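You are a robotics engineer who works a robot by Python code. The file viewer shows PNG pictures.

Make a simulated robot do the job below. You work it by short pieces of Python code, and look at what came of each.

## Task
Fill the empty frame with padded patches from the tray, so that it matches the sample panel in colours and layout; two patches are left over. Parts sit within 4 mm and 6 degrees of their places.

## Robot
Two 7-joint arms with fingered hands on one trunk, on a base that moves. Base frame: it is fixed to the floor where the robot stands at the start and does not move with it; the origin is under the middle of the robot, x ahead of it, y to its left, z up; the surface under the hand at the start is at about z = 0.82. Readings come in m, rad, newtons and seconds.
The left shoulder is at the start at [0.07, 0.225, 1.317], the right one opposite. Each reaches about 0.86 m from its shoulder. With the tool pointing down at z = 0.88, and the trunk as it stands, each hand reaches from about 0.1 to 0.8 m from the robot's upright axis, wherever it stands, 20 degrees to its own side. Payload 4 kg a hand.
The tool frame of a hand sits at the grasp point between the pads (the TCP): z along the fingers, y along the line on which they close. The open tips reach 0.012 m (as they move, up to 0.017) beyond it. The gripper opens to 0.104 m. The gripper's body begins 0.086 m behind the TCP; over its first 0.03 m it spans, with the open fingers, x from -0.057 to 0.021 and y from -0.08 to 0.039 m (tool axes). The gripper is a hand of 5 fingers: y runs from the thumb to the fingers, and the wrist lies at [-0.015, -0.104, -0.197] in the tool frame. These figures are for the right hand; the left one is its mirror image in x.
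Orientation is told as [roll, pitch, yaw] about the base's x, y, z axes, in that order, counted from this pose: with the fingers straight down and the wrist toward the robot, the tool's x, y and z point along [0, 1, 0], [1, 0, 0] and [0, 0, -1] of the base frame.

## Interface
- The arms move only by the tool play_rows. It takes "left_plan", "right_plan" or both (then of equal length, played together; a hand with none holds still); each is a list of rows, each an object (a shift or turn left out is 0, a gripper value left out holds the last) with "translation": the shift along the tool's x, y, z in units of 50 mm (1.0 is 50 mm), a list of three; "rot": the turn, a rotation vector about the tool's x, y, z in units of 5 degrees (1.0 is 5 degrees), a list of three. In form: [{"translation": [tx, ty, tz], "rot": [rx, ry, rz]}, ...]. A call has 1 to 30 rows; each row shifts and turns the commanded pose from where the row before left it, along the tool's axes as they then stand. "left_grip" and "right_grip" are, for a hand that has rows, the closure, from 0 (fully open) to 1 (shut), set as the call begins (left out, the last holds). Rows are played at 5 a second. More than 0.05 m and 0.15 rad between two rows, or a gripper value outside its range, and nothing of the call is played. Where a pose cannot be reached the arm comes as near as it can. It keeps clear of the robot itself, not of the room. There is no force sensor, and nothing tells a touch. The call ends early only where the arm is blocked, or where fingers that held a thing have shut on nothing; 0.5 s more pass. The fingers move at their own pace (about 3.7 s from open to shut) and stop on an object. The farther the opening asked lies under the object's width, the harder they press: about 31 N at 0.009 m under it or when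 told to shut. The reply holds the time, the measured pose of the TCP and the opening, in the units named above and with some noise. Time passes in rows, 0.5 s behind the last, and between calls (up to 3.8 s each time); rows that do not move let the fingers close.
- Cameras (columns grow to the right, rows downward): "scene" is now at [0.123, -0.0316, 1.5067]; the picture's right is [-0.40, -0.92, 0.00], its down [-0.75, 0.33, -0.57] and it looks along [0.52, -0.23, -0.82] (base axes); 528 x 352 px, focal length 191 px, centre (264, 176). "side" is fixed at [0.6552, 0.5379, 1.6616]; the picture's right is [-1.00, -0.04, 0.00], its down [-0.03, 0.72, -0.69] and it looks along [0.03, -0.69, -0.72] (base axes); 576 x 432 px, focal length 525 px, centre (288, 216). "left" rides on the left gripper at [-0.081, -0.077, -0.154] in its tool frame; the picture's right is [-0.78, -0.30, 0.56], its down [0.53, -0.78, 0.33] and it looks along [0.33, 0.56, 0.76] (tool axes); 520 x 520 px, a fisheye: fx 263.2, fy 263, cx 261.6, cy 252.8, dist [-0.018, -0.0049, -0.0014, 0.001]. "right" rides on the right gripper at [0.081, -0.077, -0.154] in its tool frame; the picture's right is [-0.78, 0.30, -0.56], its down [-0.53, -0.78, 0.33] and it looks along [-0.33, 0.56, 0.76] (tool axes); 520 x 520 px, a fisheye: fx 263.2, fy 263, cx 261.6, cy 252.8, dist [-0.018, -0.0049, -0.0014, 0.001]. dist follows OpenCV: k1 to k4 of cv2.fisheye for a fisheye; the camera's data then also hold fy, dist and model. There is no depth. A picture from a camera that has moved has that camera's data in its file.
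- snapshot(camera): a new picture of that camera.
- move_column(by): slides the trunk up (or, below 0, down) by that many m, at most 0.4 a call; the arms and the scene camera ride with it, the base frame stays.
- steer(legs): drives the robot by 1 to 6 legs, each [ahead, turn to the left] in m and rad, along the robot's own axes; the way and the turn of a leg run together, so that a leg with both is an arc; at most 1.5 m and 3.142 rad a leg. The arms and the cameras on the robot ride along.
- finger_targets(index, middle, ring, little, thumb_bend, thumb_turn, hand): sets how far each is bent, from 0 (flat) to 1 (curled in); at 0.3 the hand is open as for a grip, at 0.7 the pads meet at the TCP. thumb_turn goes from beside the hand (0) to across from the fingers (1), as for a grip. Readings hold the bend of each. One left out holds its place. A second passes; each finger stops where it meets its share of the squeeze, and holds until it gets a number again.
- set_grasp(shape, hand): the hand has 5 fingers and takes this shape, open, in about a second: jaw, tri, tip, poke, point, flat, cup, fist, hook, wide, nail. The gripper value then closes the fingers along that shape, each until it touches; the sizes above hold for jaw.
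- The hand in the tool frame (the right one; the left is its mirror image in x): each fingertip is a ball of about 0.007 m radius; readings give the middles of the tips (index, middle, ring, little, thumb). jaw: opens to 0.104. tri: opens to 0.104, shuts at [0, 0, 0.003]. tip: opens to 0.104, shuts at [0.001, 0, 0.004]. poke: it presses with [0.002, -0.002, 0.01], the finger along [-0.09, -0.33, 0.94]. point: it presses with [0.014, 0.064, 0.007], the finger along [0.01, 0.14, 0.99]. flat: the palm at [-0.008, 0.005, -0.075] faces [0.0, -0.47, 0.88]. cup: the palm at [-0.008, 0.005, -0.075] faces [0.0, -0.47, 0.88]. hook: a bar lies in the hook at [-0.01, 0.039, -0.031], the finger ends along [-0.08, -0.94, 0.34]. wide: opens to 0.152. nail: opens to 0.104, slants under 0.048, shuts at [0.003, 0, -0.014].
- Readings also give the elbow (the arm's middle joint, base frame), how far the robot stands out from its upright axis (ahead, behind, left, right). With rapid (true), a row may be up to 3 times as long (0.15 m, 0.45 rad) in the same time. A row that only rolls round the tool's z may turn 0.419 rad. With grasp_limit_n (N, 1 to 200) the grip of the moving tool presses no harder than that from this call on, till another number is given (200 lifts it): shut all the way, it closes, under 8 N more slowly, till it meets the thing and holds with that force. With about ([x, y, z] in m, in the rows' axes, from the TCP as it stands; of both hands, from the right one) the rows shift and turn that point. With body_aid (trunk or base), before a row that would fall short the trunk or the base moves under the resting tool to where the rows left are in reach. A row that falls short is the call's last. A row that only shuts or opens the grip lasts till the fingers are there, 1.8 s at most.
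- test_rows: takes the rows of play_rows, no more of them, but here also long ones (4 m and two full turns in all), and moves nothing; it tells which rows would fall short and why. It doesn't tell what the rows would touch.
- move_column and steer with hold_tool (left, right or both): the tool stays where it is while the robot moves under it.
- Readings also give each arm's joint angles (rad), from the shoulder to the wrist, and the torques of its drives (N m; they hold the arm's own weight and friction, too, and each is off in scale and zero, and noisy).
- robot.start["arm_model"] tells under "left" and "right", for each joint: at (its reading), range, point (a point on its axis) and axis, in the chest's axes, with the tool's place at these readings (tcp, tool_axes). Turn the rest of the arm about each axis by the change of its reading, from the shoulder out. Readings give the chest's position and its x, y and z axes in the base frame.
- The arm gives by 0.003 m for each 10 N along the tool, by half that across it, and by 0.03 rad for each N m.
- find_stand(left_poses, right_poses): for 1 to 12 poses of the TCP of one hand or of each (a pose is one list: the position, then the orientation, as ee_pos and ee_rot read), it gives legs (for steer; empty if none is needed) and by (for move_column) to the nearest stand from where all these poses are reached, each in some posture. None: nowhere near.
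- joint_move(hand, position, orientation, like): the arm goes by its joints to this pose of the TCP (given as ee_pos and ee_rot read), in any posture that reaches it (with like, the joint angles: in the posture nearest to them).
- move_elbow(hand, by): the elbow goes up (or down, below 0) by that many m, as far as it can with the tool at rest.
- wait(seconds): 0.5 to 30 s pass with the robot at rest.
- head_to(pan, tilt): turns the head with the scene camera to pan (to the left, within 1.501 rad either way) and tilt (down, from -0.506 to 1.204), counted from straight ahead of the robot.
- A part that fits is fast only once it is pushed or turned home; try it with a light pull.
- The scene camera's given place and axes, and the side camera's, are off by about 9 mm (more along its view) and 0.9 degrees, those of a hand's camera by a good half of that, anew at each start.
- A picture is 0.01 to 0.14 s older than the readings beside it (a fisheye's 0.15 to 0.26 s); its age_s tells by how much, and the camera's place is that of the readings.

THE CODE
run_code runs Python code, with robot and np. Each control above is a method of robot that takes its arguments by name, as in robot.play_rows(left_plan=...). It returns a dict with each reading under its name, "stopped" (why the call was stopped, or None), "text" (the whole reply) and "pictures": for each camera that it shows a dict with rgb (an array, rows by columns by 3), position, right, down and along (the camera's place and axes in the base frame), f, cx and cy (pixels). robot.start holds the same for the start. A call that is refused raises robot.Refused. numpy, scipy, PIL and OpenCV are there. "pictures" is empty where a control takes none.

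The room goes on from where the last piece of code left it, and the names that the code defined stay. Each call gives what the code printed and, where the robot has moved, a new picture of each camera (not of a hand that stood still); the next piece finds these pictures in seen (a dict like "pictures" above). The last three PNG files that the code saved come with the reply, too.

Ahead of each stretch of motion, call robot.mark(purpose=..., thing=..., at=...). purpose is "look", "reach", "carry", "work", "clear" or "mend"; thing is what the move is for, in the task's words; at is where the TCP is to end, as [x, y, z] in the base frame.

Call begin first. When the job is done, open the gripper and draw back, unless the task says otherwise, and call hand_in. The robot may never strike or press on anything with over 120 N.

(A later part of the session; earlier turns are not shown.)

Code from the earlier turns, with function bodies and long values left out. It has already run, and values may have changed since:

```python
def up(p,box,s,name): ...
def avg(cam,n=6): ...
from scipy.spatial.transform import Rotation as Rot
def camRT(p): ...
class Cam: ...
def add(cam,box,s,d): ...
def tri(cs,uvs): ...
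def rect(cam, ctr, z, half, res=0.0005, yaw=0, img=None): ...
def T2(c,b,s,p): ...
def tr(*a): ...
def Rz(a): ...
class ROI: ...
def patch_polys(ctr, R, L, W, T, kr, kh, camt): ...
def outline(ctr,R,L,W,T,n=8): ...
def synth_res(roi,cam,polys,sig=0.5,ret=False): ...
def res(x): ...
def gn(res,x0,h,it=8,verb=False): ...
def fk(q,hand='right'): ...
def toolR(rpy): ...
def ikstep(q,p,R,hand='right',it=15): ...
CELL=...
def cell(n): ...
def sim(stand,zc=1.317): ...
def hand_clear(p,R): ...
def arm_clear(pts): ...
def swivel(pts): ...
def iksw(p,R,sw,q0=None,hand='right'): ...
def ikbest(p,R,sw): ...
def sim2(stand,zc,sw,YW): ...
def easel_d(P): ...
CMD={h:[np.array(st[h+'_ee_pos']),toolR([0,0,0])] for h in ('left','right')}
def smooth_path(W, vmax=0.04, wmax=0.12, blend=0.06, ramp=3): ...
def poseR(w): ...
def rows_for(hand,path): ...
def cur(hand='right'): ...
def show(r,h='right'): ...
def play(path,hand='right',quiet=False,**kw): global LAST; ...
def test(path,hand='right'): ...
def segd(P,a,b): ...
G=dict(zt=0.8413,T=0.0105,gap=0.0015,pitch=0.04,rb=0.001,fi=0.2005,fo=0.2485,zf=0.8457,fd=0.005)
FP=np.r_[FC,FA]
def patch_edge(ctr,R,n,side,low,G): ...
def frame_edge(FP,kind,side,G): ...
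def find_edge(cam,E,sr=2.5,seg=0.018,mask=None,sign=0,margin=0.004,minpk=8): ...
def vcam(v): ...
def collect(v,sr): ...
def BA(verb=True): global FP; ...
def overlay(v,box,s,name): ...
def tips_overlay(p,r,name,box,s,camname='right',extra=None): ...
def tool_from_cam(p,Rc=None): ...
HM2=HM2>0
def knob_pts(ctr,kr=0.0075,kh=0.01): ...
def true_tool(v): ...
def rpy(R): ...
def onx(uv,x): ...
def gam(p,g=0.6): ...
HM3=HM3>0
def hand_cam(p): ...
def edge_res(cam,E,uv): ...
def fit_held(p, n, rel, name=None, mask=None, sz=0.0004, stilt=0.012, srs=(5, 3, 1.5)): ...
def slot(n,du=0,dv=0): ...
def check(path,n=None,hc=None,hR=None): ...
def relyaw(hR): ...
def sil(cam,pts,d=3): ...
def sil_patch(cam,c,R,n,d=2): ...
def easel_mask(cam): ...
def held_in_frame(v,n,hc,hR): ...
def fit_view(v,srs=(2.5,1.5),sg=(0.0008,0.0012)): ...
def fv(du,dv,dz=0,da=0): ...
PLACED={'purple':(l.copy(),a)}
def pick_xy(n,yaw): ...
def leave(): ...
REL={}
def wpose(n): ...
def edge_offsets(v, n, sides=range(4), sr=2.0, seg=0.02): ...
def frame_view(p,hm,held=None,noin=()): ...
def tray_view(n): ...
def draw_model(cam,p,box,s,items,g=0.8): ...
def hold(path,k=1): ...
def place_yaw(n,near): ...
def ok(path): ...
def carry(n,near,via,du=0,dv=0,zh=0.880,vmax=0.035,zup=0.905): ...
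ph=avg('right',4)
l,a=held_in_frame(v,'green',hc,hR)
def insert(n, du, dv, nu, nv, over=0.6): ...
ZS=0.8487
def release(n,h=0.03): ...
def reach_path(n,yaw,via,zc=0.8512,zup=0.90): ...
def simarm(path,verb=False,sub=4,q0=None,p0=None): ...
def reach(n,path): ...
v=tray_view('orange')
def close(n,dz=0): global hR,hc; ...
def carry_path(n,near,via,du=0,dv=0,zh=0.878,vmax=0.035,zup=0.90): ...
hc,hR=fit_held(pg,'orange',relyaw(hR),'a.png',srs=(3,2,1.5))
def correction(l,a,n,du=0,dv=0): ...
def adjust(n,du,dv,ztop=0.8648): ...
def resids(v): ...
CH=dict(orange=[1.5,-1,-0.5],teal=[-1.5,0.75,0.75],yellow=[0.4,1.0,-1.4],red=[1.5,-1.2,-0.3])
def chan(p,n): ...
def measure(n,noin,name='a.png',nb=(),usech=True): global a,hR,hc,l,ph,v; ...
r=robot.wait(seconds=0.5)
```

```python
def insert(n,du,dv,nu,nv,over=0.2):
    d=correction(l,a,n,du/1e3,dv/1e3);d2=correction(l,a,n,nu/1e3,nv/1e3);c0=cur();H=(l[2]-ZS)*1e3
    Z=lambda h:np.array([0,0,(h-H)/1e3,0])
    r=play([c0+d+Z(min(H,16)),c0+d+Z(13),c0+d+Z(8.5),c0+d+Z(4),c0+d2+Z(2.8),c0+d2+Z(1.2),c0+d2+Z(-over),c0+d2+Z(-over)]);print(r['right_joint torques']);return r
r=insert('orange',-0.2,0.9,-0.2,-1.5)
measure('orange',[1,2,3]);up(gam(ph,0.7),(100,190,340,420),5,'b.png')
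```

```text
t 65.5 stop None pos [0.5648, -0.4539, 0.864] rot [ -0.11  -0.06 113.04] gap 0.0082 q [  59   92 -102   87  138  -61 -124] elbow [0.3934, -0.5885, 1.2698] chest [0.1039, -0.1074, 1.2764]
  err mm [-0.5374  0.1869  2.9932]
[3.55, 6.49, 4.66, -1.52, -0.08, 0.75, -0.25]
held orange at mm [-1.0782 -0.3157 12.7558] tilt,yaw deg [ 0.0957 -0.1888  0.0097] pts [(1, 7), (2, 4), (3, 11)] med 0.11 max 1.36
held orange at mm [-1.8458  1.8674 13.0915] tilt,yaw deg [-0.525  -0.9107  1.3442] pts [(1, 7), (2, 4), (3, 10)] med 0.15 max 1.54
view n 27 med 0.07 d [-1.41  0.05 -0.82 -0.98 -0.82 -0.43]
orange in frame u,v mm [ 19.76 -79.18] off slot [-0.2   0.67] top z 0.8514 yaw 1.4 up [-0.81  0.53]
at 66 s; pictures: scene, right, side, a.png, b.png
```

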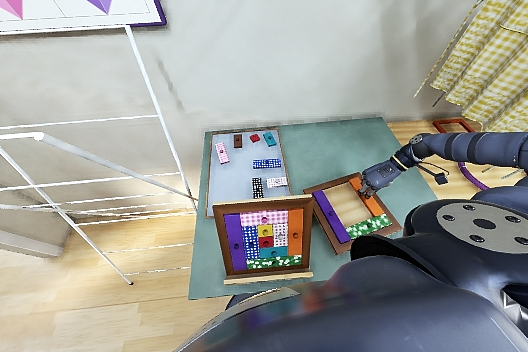

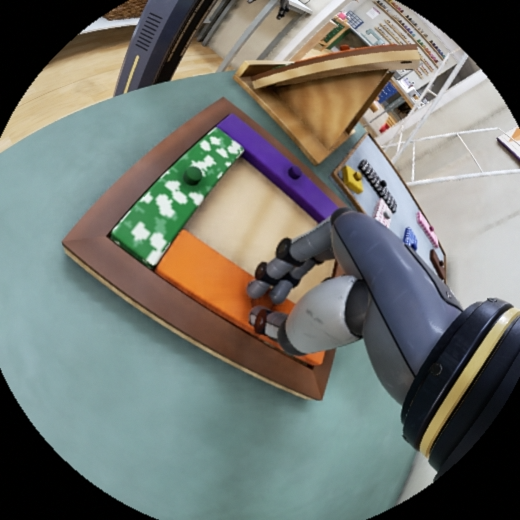

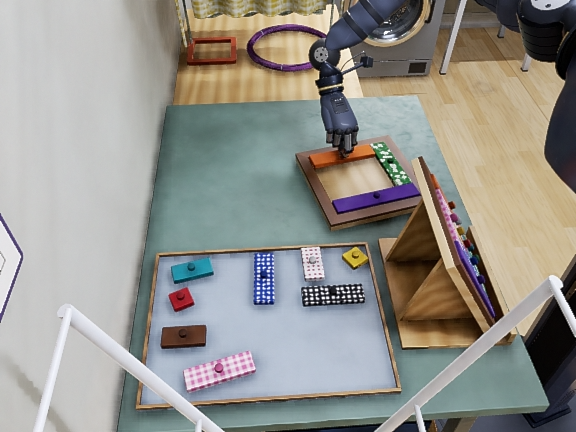

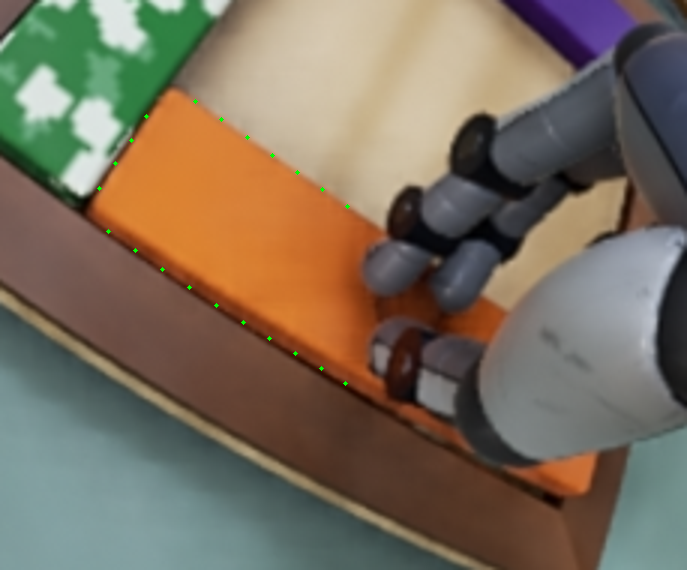

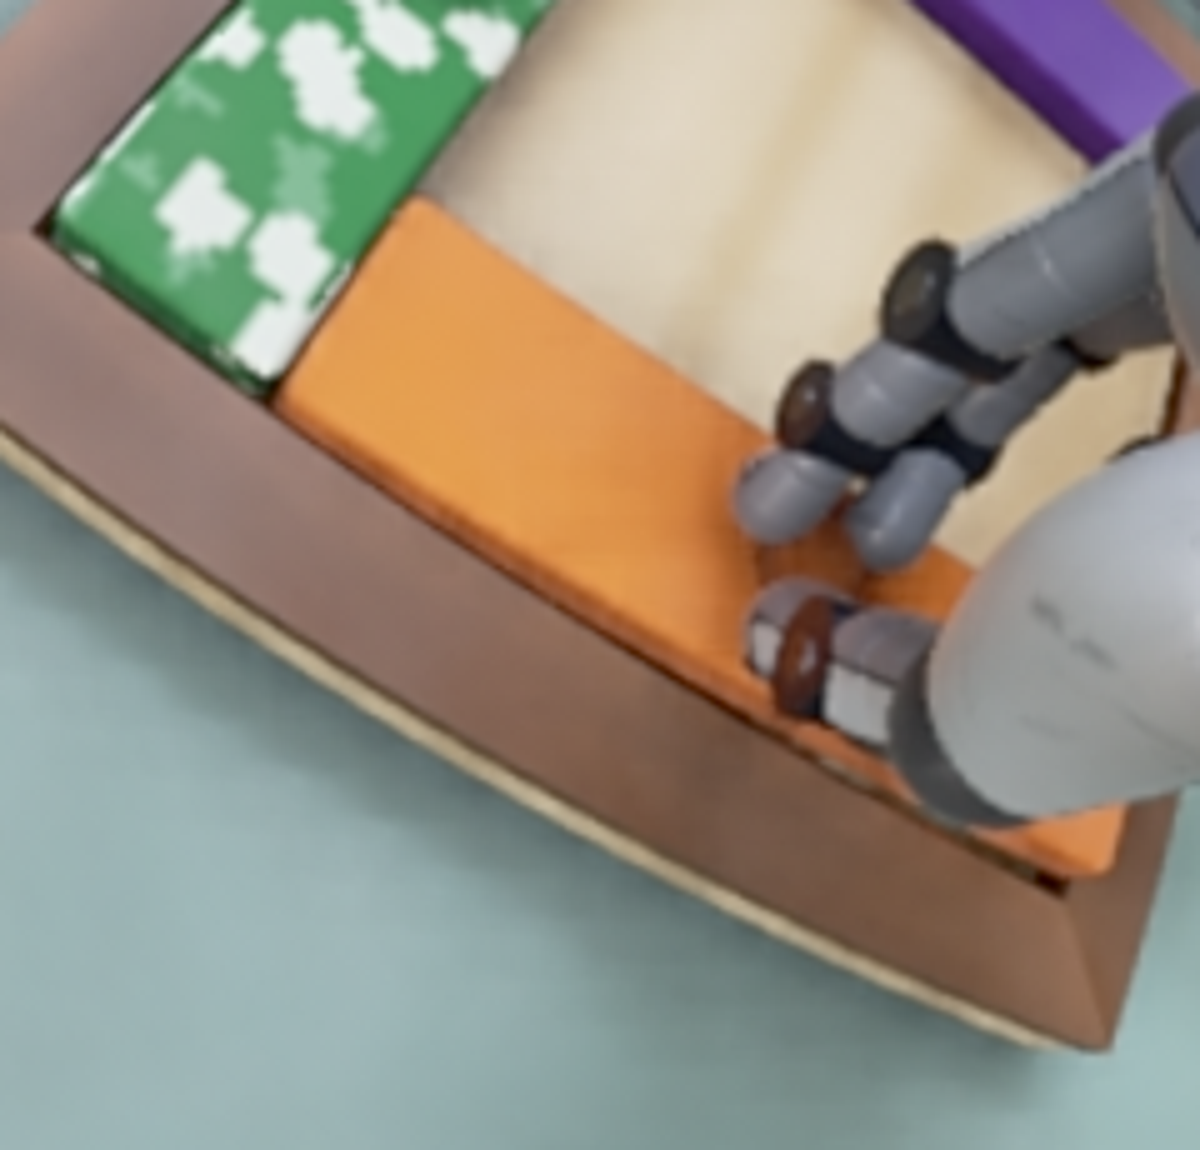

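```python
ph=avg('right',8)
up(gam(ph,0.7),(135,215,205,285),14,'a.png');up(gam(ph,0.7),(270,320,350,390),12,'b.png')
ps=avg('side',8);up(gam(ps,0.8),(290,125,430,235),9,'c.png')
```

```text
at 66 s; pictures: a.png, b.png, c.png
```

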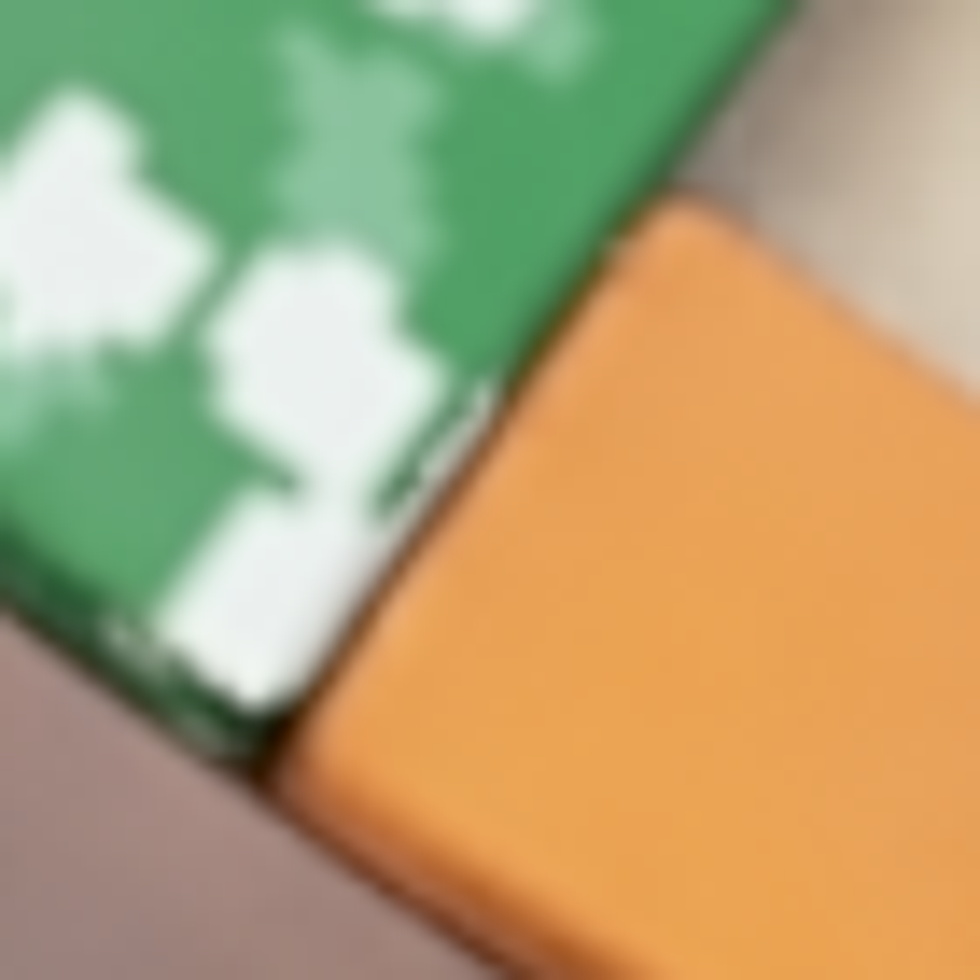

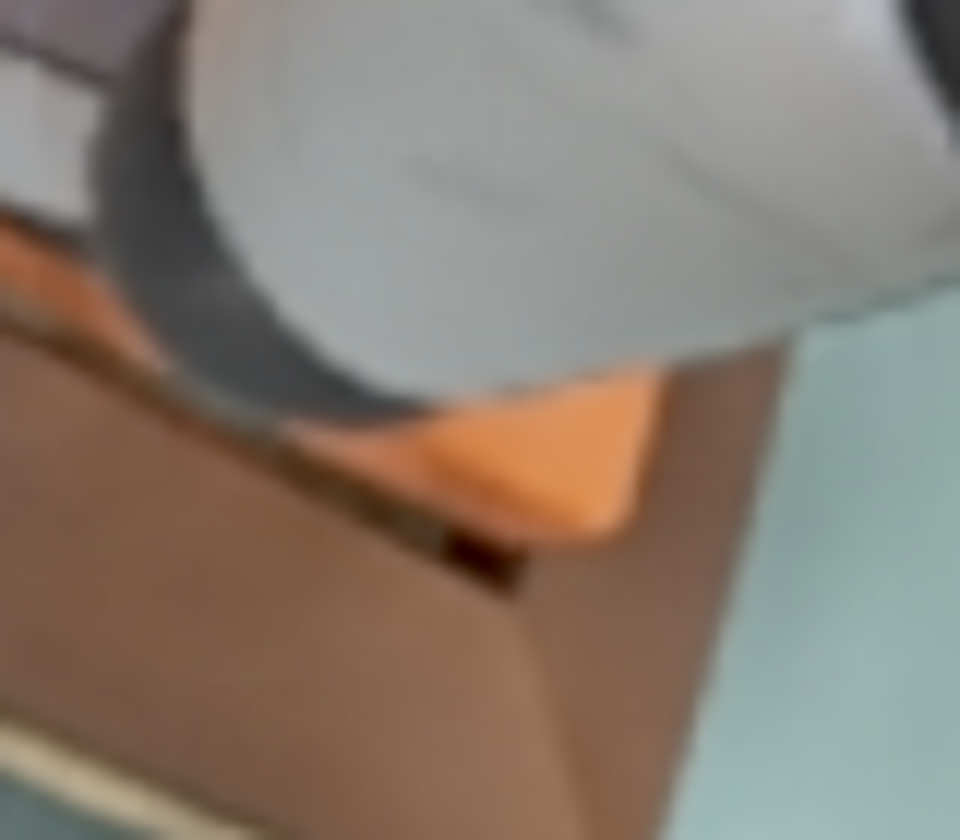

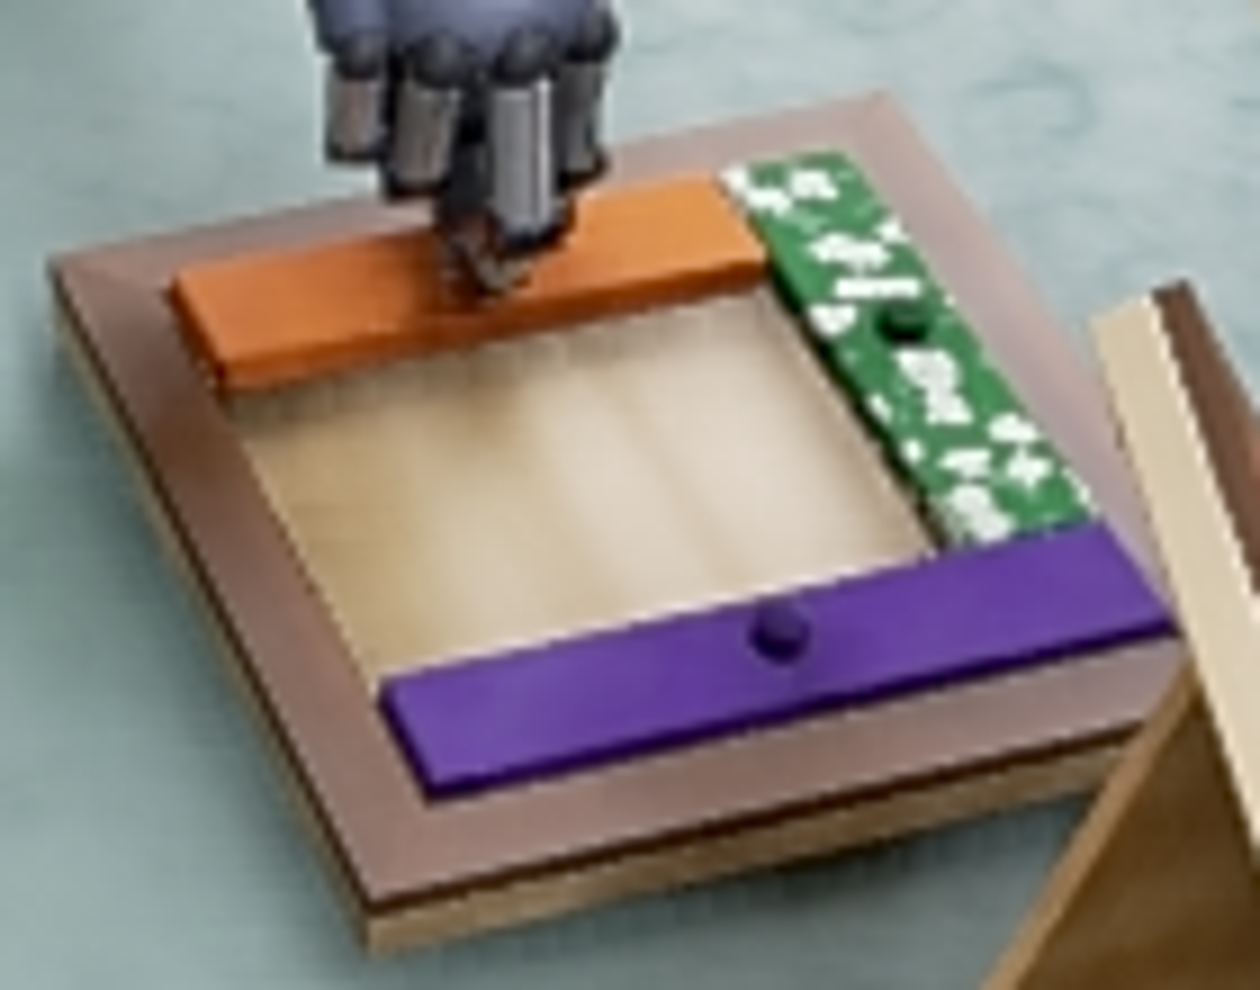

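```python
s=slot('orange');robot.mark(purpose='mend',thing='orange patch',at=[s[0],s[1],0.861])
c0=cur();r=play([c0+fv(-0.3,0,2.0),c0+fv(-1.9,0,1.9),c0+fv(-2.0,0,0.8),c0+fv(-1.4,0,-0.3),c0+fv(-1.4,0,-0.3),c0+fv(-1.4,0,-0.3)]);print(r['right_joint torques'],r['right_fingertips'])
measure('orange',[1,2,3],usech=False,nb=['green']);up(gam(ph,0.7),(100,190,340,420),5,'b.png')
ps=avg('side',8);up(gam(ps,0.8),(290,125,430,235),8,'c.png')
```

```text
t 67.2 stop None pos [0.5634, -0.4545, 0.8619] rot [ -0.11   0.06 113.04] gap 0.0069 q [  58   92 -102   87  138  -60 -124] elbow [0.3934, -0.5885, 1.2698] chest [0.1038, -0.1093, 1.2769]
  err mm [-0.6212  0.0642  1.1932]
[4.04, 6.96, 5.17, -0.17, 0.35, -0.31, 0.0] [[0.0087, 0.0075, 0.0042], [-0.0081, 0.0132, 0.0019], [-0.0249, -0.0053, -0.066], [-0.0374, -0.0069, -0.0704], [-0.001, -0.0102, 0.0027]]
held orange at mm [-1.1578  0.9675 12.8115] tilt,yaw deg [-0.0309 -0.2737 -1.5981] pts [(1, 7), (2, 4), (3, 11)] med 0.06 max 1.37
view n 28 med 0.05 d [-1.95 -0.47 -0.46 -0.5  -1.14  0.27]
  green side 0 [[-72.0, 59.7], [-87.5, 59.8]]
  green side 1 [[-100.2, 44.7], [-99.8, 25.9], [-99.9, 7.3], [-100.0, -11.4], [-100.3, -30.0], [-100.0, -48.7], [-99.8, -67.4], [-100.3, -86.0]]
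orange in frame u,v mm [ 18.11 -81.19] off slot [-1.86 -1.35] top z 0.8493 yaw -0.21 up [-0.24  0.12]
at 67 s; pictures: scene, side, a.png, b.png, c.png
```

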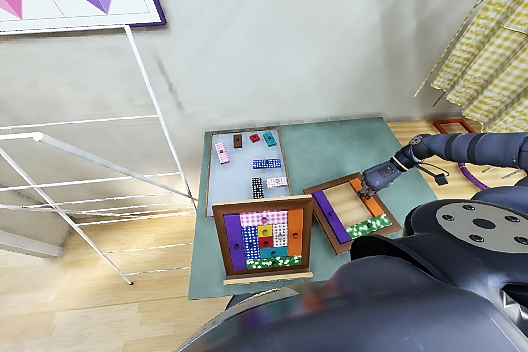

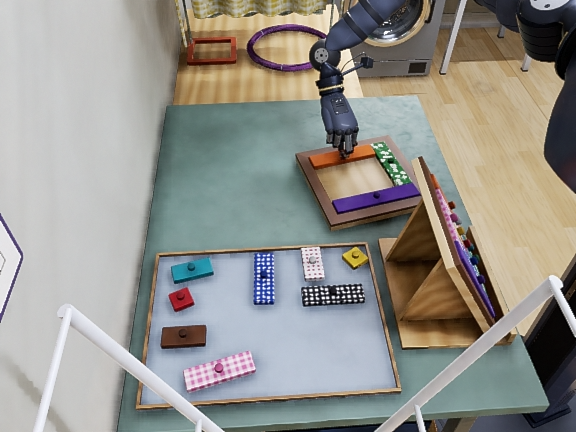

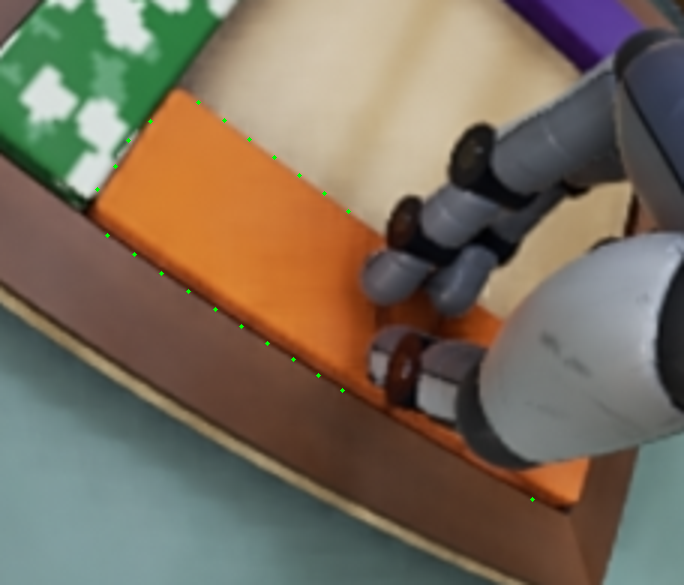

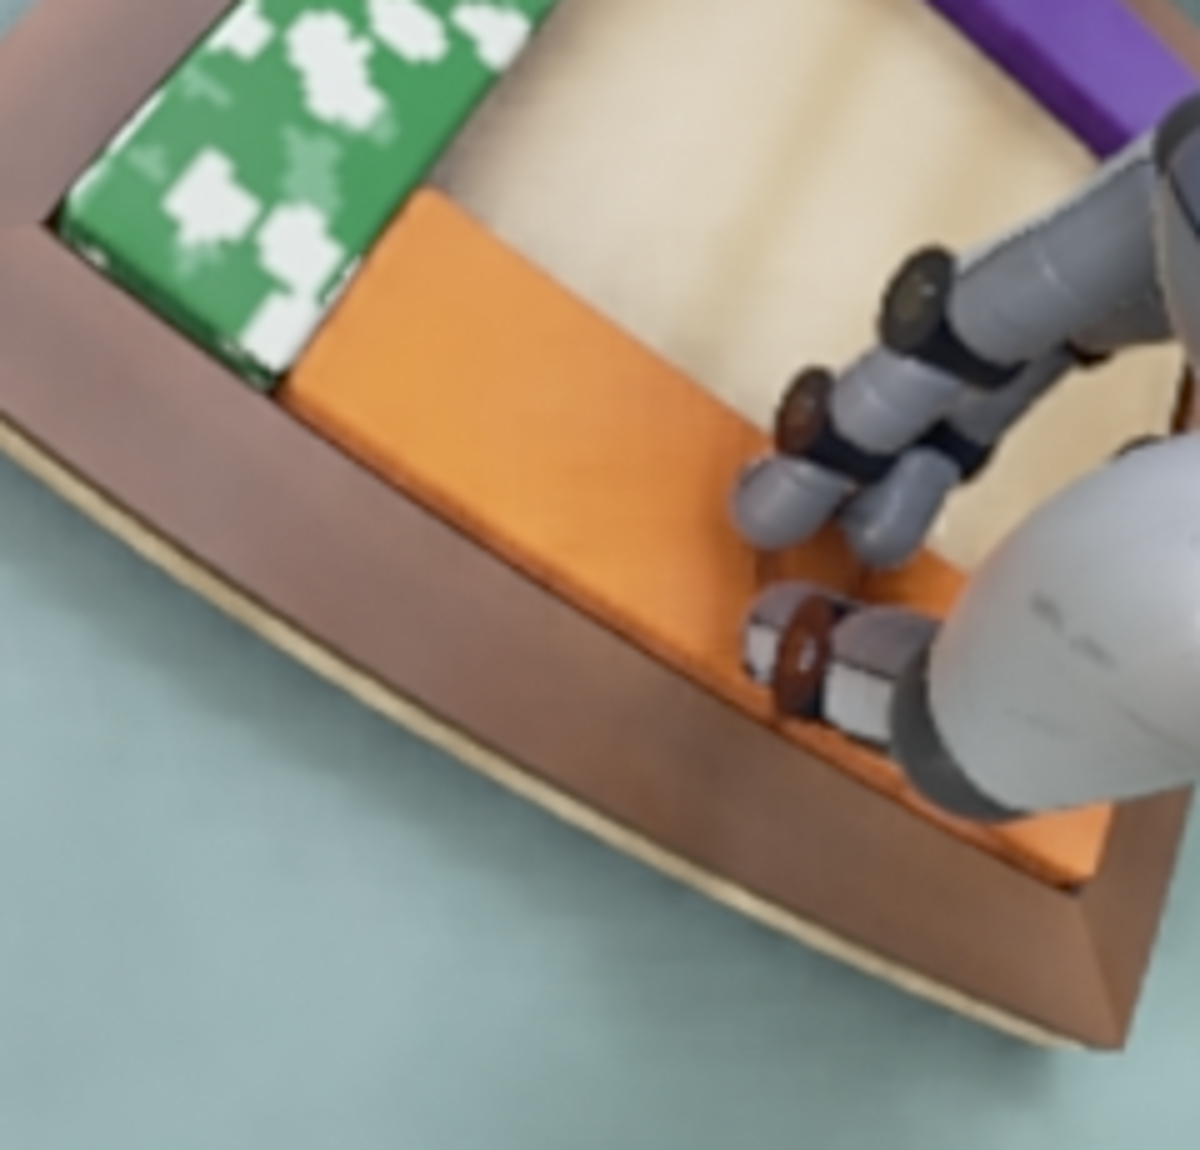

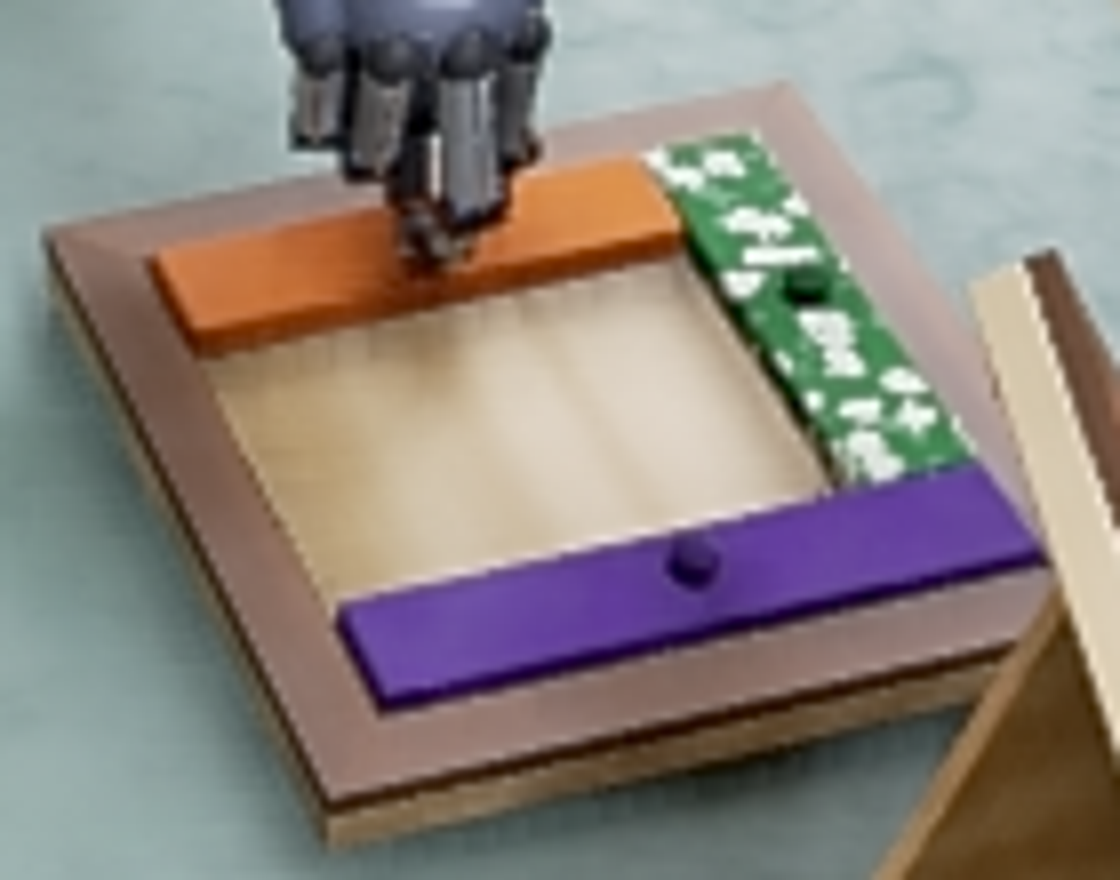

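```python
PLACED['orange']=(np.array([0.0185,-0.0808,ZS]),0.0);PLACED['green']=(np.array([-0.0806,-0.0194,ZS]),0.0)
def release(n,h=0.028):
    lv=leave();c=lv[-1];path=np.r_[lv,[c+[0,0,0.009,0],c+[0,0,0.021,0],c+[0,0,h,0],c+[0,0,h,0]]]
    robot.mark(purpose='clear',thing=n+' patch',at=path[-1][:3].tolist());r=play(path,right_grip=0.72);REL[n]=avg('right',4);return r
release('orange');v=frame_view(REL['orange'],HM2,noin=[1,2,3]);edge_offsets(v,'orange');edge_offsets(v,'purple')
up(gam(REL['orange'],0.8),(60,100,350,420),4,'a.png')
path=reach_path('pink',23,[[0.66,-0.22,0.90,85]],zup=0.895);check(path);q=simarm(path,True);ok(path)
s=slot('pink');e=path[-1];p2=smooth_path([e,e+[0,0,0.05,0],[0.68,-0.2,0.905,np.radians(85)],[s[0],s[1],0.90,np.radians(112)],[s[0],s[1],0.86,np.radians(112)]]);check(p2);simarm(p2,q0=q,p0=e)
```

```text
t 69.0 stop None pos [0.5642, -0.4551, 0.8932] rot [ -0.11   0.17 113.16] gap 0.0299 q [  60   96  -99   90  135  -64 -120] elbow [0.3778, -0.5937, 1.2814] chest [0.104, -0.1095, 1.2769]
  err mm [ 0.1788 -0.5358  1.4932]
view n 26 med 0.04 d [-1.8   0.58 -0.21 -1.3  -1.26  0.08]
  orange side 1 [[46.1, -60.7], [27.4, -60.7], [8.6, -60.7], [-10.2, -60.8], [-28.9, -60.8], [-47.7, -61.0]]
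  purple side 1 [[46.7, 98.8], [27.8, 99.1], [8.8, 99.4], [-10.2, 99.3], [-29.3, 99.5], [-48.3, 99.4], [-67.3, 99.7], [-86.4, 99.8]]
  purple side 2 [[-99.8, 85.0], [-99.9, 69.6]]
rows 21 hand-easel 0.083 at row 8
[ 0.568 -0.446  0.892  1.956] [  60.   95.  -98.   91.  135.  -63. -118.] 121.0 [ 0.382 -0.594  1.28 ] 0.232
[ 0.576 -0.425  0.893  1.913] [  60.   94.  -98.   92.  135.  -60. -113.] 120.0 [ 0.388 -0.591  1.277] 0.232
[ 0.589 -0.393  0.894  1.844] [  61.   92.  -96.   95.  133.  -56. -105.] 117.0 [ 0.398 -0.587  1.271] 0.232
[ 0.604 -0.356  0.895  1.768] [ 62.  89. -95.  97. 131. -51. -96.] 114.0 [ 0.412 -0.58   1.263] 0.231
[ 0.619 -0.32   0.896  1.692] [ 63.  86. -95.  98. 127. -47. -86.] 111.0 [ 0.427 -0.571  1.255] 0.229
[ 0.634 -0.283  0.898  1.615] [ 65.  82. -95.  99. 123. -43. -75.] 108.0 [ 0.444 -0.559  1.247] 0.209
[ 0.649 -0.246  0.899  1.53 ] [ 66.  77. -95.  99. 117. -39. -63.] 106.0 [ 0.463 -0.544  1.239] 0.191
[ 0.663 -0.21   0.899  1.436] [ 69.  73. -97.  99. 109. -35. -50.] 104.0 [ 0.482 -0.527  1.233] 0.175
[ 0.678 -0.173  0.899  1.331] [ 71.  68. -99.  99.  99. -32. -33.] 103.0 [ 0.502 -0.505  1.228] 0.161
[ 0.692 -0.136  0.899  1.215] [  74.   62. -101.   98.   87.  -30.  -13.] 102.0 [ 0.522 -0.48   1.225] 0.15
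[ 0.705 -0.099  0.898  1.097] [  74.   56. -101.   96.   74.  -30.    7.] 101.0 [ 0.54  -0.452  1.22 ] 0.141
[ 0.719 -0.062  0.898  0.979] [ 74.  50. -99.  93.  63. -34.  23.] 98.0 [ 0.554 -0.42   1.21 ] 0.136
[ 0.733 -0.025  0.897  0.861] [ 73.  44. -97.  88.  56. -38.  35.] 95.0 [ 0.565 -0.385  1.199] 0.132
[0.747 0.012 0.897 0.743] [ 72.  36. -95.  82.  51. -43.  44.] 93.0 [ 0.572 -0.345  1.19 ] 0.128
[0.761 0.049 0.896 0.626] [ 72.  29. -94.  75.  48. -47.  51.] 91.0 [ 0.575 -0.301  1.183] 0.117
[0.775 0.085 0.894 0.508] [ 72.  20. -93.  65.  47. -50.  57.] 89.0 [ 0.572 -0.252  1.177] 0.098
[0.786 0.115 0.885 0.414] [ 71.  12. -92.  53.  46. -50.  59.] 87.0 [ 0.561 -0.207  1.171] 0.083
[0.787 0.119 0.867 0.401] [ 70.   9. -93.  48.  46. -48.  59.] 87.0 [ 0.554 -0.194  1.162] 0.074
[0.787 0.119 0.86  0.401] [ 69.   9. -93.  47.  46. -47.  59.] 87.0 [ 0.552 -0.192  1.158] 0.071
[0.787 0.119 0.854 0.401] [ 68.   8. -93.  46.  45. -46.  59.] 87.0 [ 0.55  -0.189  1.155] 0.068
[0.787 0.119 0.851 0.401] [ 68.   8. -93.  45.  45. -46.  58.] 87.0 [ 0.549 -0.188  1.154] 0.067
arm-easel 0.067 end q [ 68.   8. -93.  45.  45. -46.  58.] swivel 87.0 emax 0.0002 max step 20.0
every row is in reach
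rows 18 hand-easel 0.099 at row 9
arm-easel 0.071 end q [  58.   84.  -95.   92.  131.  -55. -107.] swivel 117.0 emax 0.0002 max step 19.0
at 69 s; pictures: scene, right, side, a.png
```

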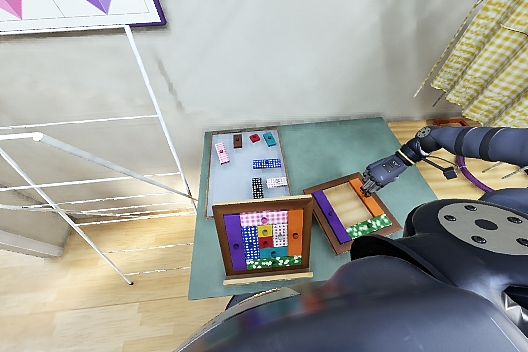

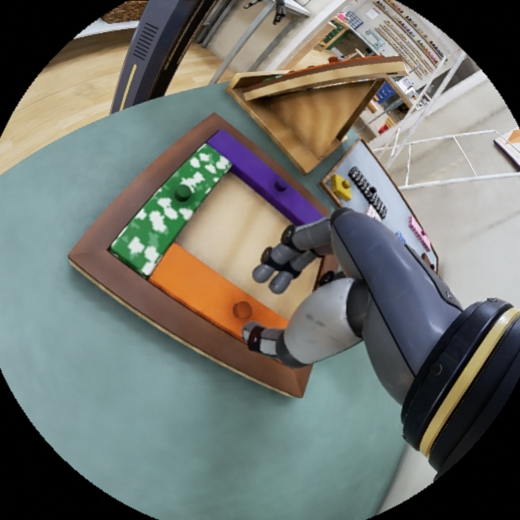

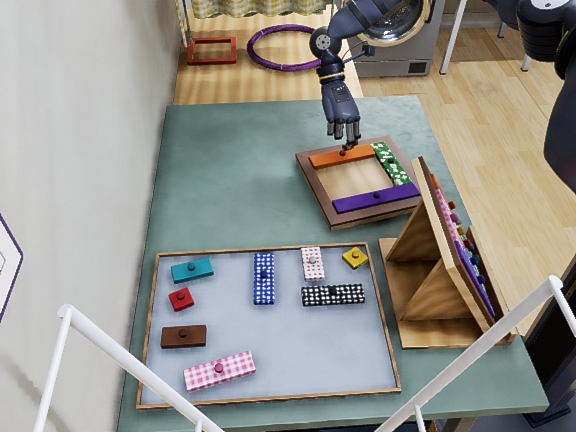

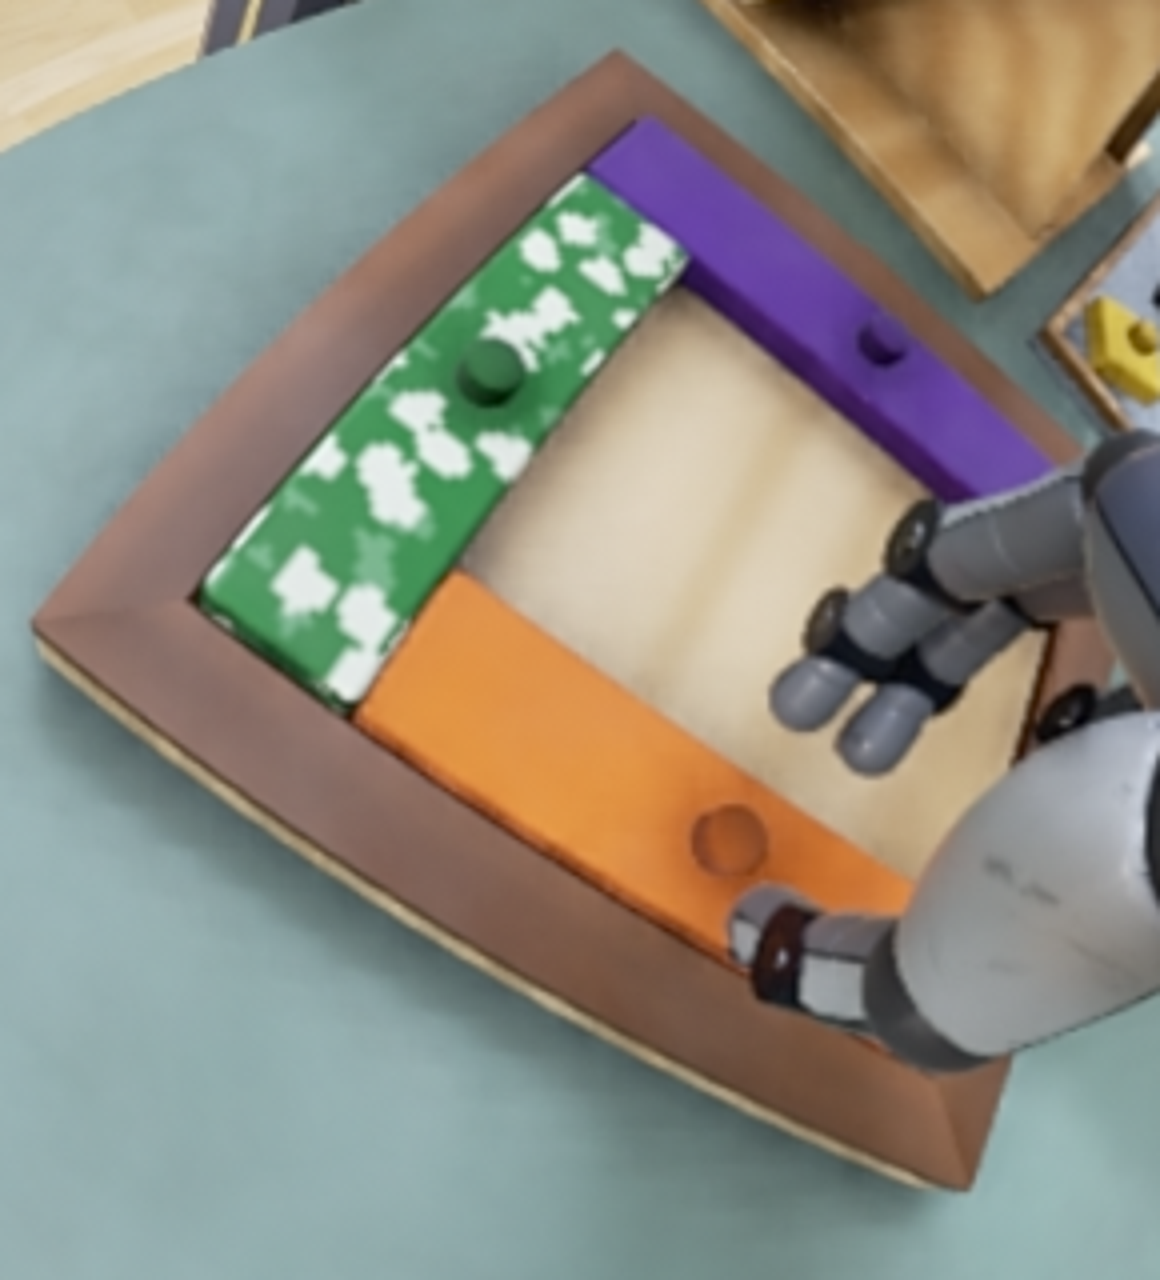

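```python
r=reach('pink',path);v=tray_view('pink')
```

```text
every row is in reach
t 73.5 stop None pos [0.7872, 0.1183, 0.8522] rot [ 0.    0.11 23.09] gap 0.0299 q [ 70   8 -96  46  48 -45  60] elbow [0.5496, -0.1862, 1.1623] chest [0.104, -0.1093, 1.2774]
  err mm [ 0.019  -0.3705  1.    ]
[18.0, -0.81, 5.16, 0.45, -0.41, 0.48, 0.02]
view n 11 med 0.46 d [ 0.28 -0.71  1.25  0.88 -0.11  0.07]
knob in tool [-1.0515 -0.1902 13.9951] tool yaw [ 0.1263  0.1641 23.2146]
at 74 s; pictures: scene, right, side, a.png
```

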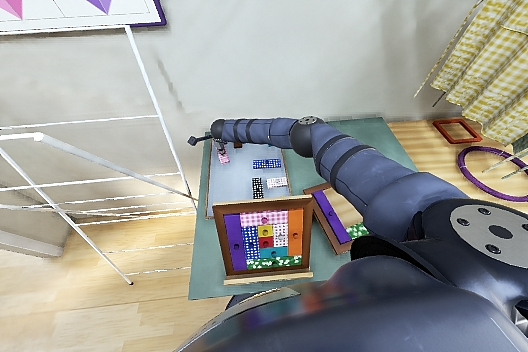

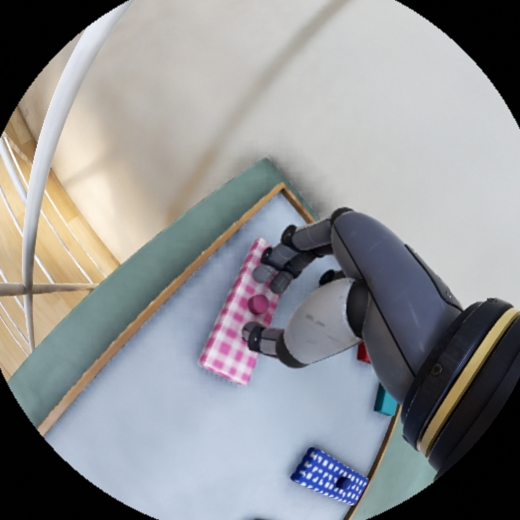

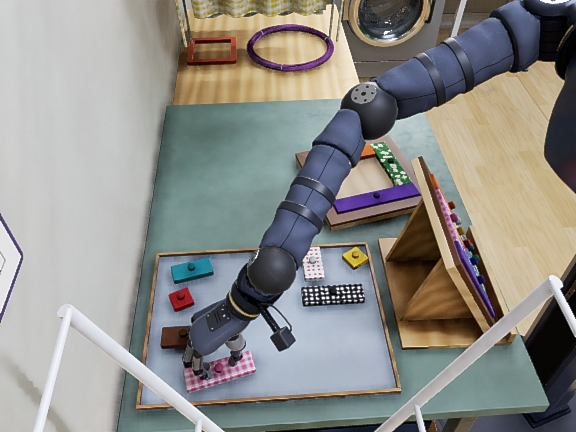

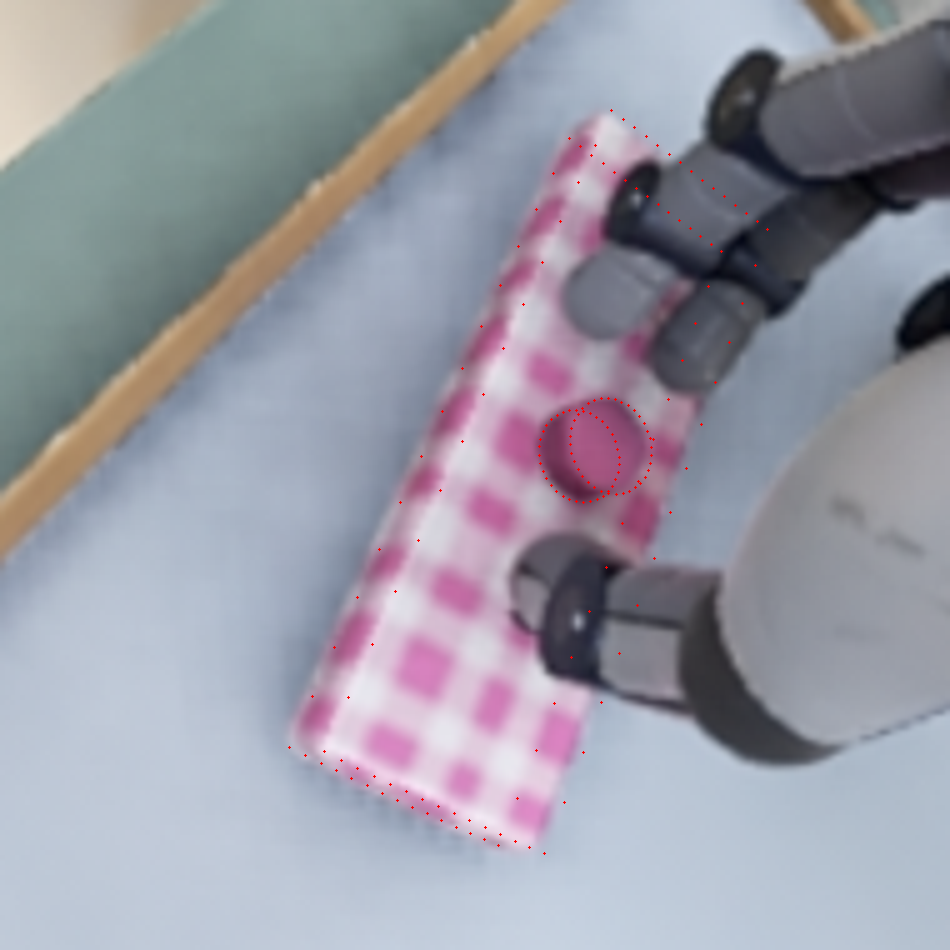

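```python
KN=np.array([0,0.0002,0.0128])
r=close('pink');up(gam(avg('right',3),0.7),(225,245,325,365),6,'b.png')
def cur6():
    p,R=CMD['right'];e=rpy(R);return np.r_[p,e[2],e[0],e[1]]
def w6(p,R): e=rpy(R);return np.r_[p,e[2],e[0],e[1]]
def patch_goal(n,du,dv,h,low=(0,0),tilt=0,near=None):
    # du,dv (mm): offset of the underside's middle from the slot; h (mm): its height over the floor; low: side that dips
    yw=place_yaw(n,near);R=Rz(yw+relyaw(hR))
    if tilt: d=Rz(FP[2])@np.r_[low,0];ax=np.cross([0,0,1],d);R=Rot.from_rotvec(ax/np.linalg.norm(ax)*np.radians(tilt)).as_matrix()@R
    c=np.r_[slot(n,du/1e3,dv/1e3),ZS-G['T']+h/1e3]+R[:,2]*G['T'];Rt=R@hR.T;return c-Rt@hc,Rt
def carry2(n,near,via,goal,vmax=0.035,go=True):
    e=w6(*patch_goal(n,*goal,near=near));c=cur6();Z=lambda z:np.array([0,0,z,0,0,0])
    up_=[c+Z(0.003),c+Z(0.011)];c=up_[-1];top=c.copy();top[2]=0.905;e2=e.copy();e2[2]=0.903
    path=smooth_path([c,top]+[[a_,b_,c_,np.radians(d),0,0] for a_,b_,c_,d in via]+[e2,e+Z(0.001)],vmax=vmax,blend=0.05)
    path=np.r_[up_,path,[e,e,e]];check(path,n,hc,hR);simarm(path,p0=cur6())
    assert min(hand_clear(w[:3],poseR(w)) for w in path)>0.015
    if ok(path) and go:
        s=slot(n);robot.mark(purpose='carry',thing=n+' patch',at=[s[0],s[1],0.862]);r=play(path);print(r['right_joint torques'],r['right_fingertips']);return r
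ZS=0.849
carry2('pink',112,[[0.68,-0.17,0.907,80]],(-1.5,-2.0,19,(0,1),3),go=False)
```

```text
t 76.4 stop None pos [0.7873, 0.1181, 0.8524] rot [ 0.    0.11 23.09] gap 0.0053 q [ 70   8 -96  46  48 -45  60] elbow [0.5496, -0.1862, 1.1623] chest [0.1038, -0.1091, 1.2774]
  err mm [ 0.119  -0.5705  1.2   ]
[[0.0092, 0.008, 0.0041], [-0.0088, 0.0083, 0.003], [-0.0249, -0.0044, -0.0663], [-0.0373, -0.0055, -0.0708], [0.0002, -0.0119, 0.0031]] [18.44, -1.23, 5.25, 0.43, -0.36, 0.32, -0.05]
held pink at mm [-0.8733  0.6562 12.8607] tilt,yaw deg [ 0.1114 -0.3378 -0.6324] pts [(1, 14), (2, 3), (3, 3)] med 0.26 max 0.76
rows 24 hand-easel 0.089 at row 12 patch-easel 0.109
arm-easel 0.073 end q [  66.   87. -100.   97.  125.  -55. -100.] swivel 114.0 emax 0.0002 max step 19.0
every row is in reach
at 76 s; pictures: scene, right, side, a.png, b.png
```

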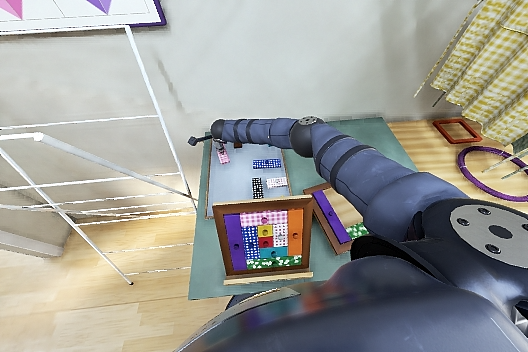

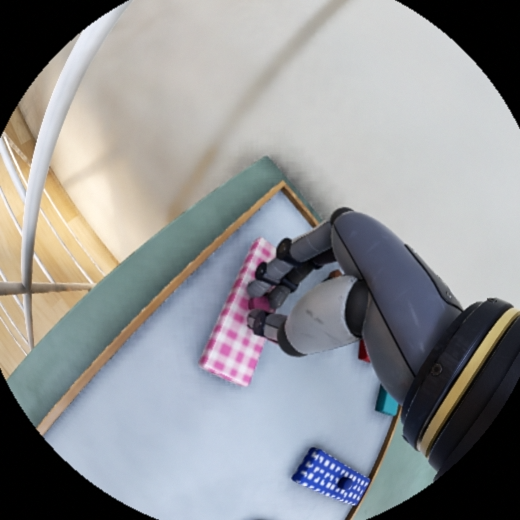

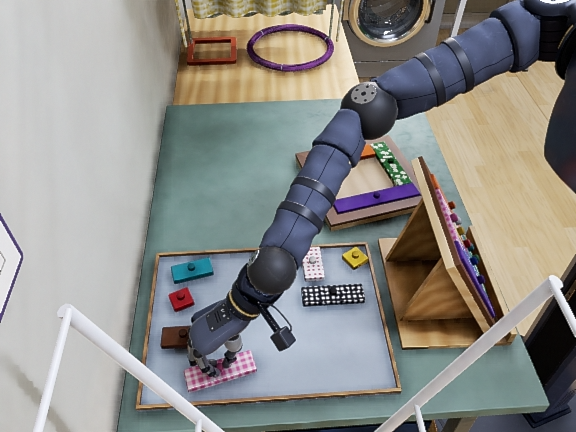

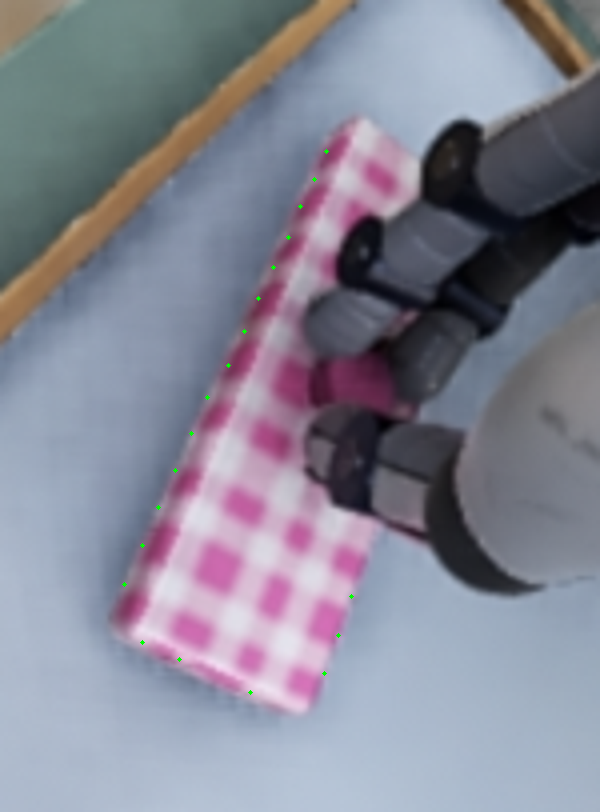

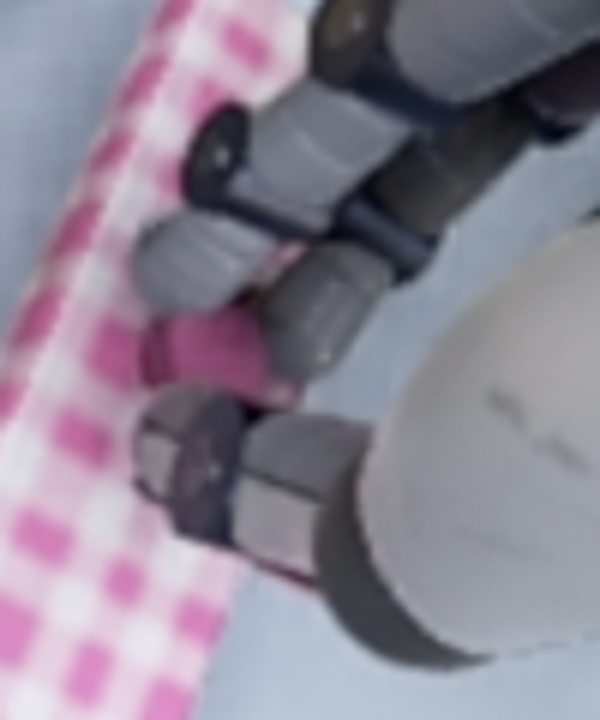

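```python
hc[1]=-0.001
r=carry2('pink',112,[[0.68,-0.17,0.907,80]],(-1.5,-2.0,19.5,(0,1),3))
KN=np.array([-0.0003,-0.0008,0.0128]);measure('pink',[1,2,3],nb=['purple','orange']);overlay(v,(40,120,400,500),3,'b.png')
```

```text
rows 24 hand-easel 0.089 at row 12 patch-easel 0.109
arm-easel 0.073 end q [  66.   87. -100.   97.  125.  -55. -100.] swivel 114.0 emax 0.0002 max step 19.0
every row is in reach
t 81.4 stop None pos [0.5906, -0.3583, 0.8817] rot [ -0.17   3.44 112.3 ] gap 0.0041 q [  63   87  -97   98  124  -55 -100] elbow [0.4198, -0.5772, 1.2583] chest [0.1048, -0.1092, 1.2792]
  err mm [-0.3815 -0.9763  0.4375]
[6.88, 5.76, 6.84, 0.95, 0.62, -0.08, 0.04] [[0.0092, 0.008, 0.0041], [-0.0095, 0.0091, 0.0039], [-0.0249, -0.0046, -0.0666], [-0.0373, -0.0055, -0.0708], [-0.0004, -0.0125, 0.0024]]
held pink at mm [-0.0088 -1.215  12.8072] tilt,yaw deg [-0.3364  0.7756  3.6116] pts [(0, 1), (1, 14), (2, 4), (3, 3)] med 0.07 max 0.29
view n 39 med 0.04 d [-1.63 -0.1  -1.25 -0.23 -1.19  0.24]
  purple side 1 [[65.8, 98.7], [46.9, 98.8], [27.9, 98.7], [9.0, 98.8], [-10.0, 98.9], [-29.0, 99.0], [-48.0, 99.2], [-67.0, 99.4], [-86.0, 99.5]]
  purple side 2 [[-99.5, 86.4], [-99.7, 71.0]]
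  orange side 0 [[99.3, -88.6], [99.2, -73.0]]
  orange side 1 [[46.2, -60.5], [27.5, -60.5], [8.9, -60.6], [-9.7, -60.7], [-28.4, -60.8], [-47.0, -60.7]]
  orange side 2 [[-60.0, -72.8], [-61.1, -88.5]]
  orange side 3 [[-47.1, -100.2], [-28.4, -100.2], [-9.7, -100.1], [8.9, -100.0], [27.6, -100.0], [46.2, -99.9], [64.9, -99.8], [83.5, -99.8]]
pink in frame u,v mm [75.75 -1.53] off slot [-4.1  -1.53] top z 0.8692 yaw 3.48 up [-0.5   4.19]
at 81 s; pictures: scene, right, side, a.png, b.png
```

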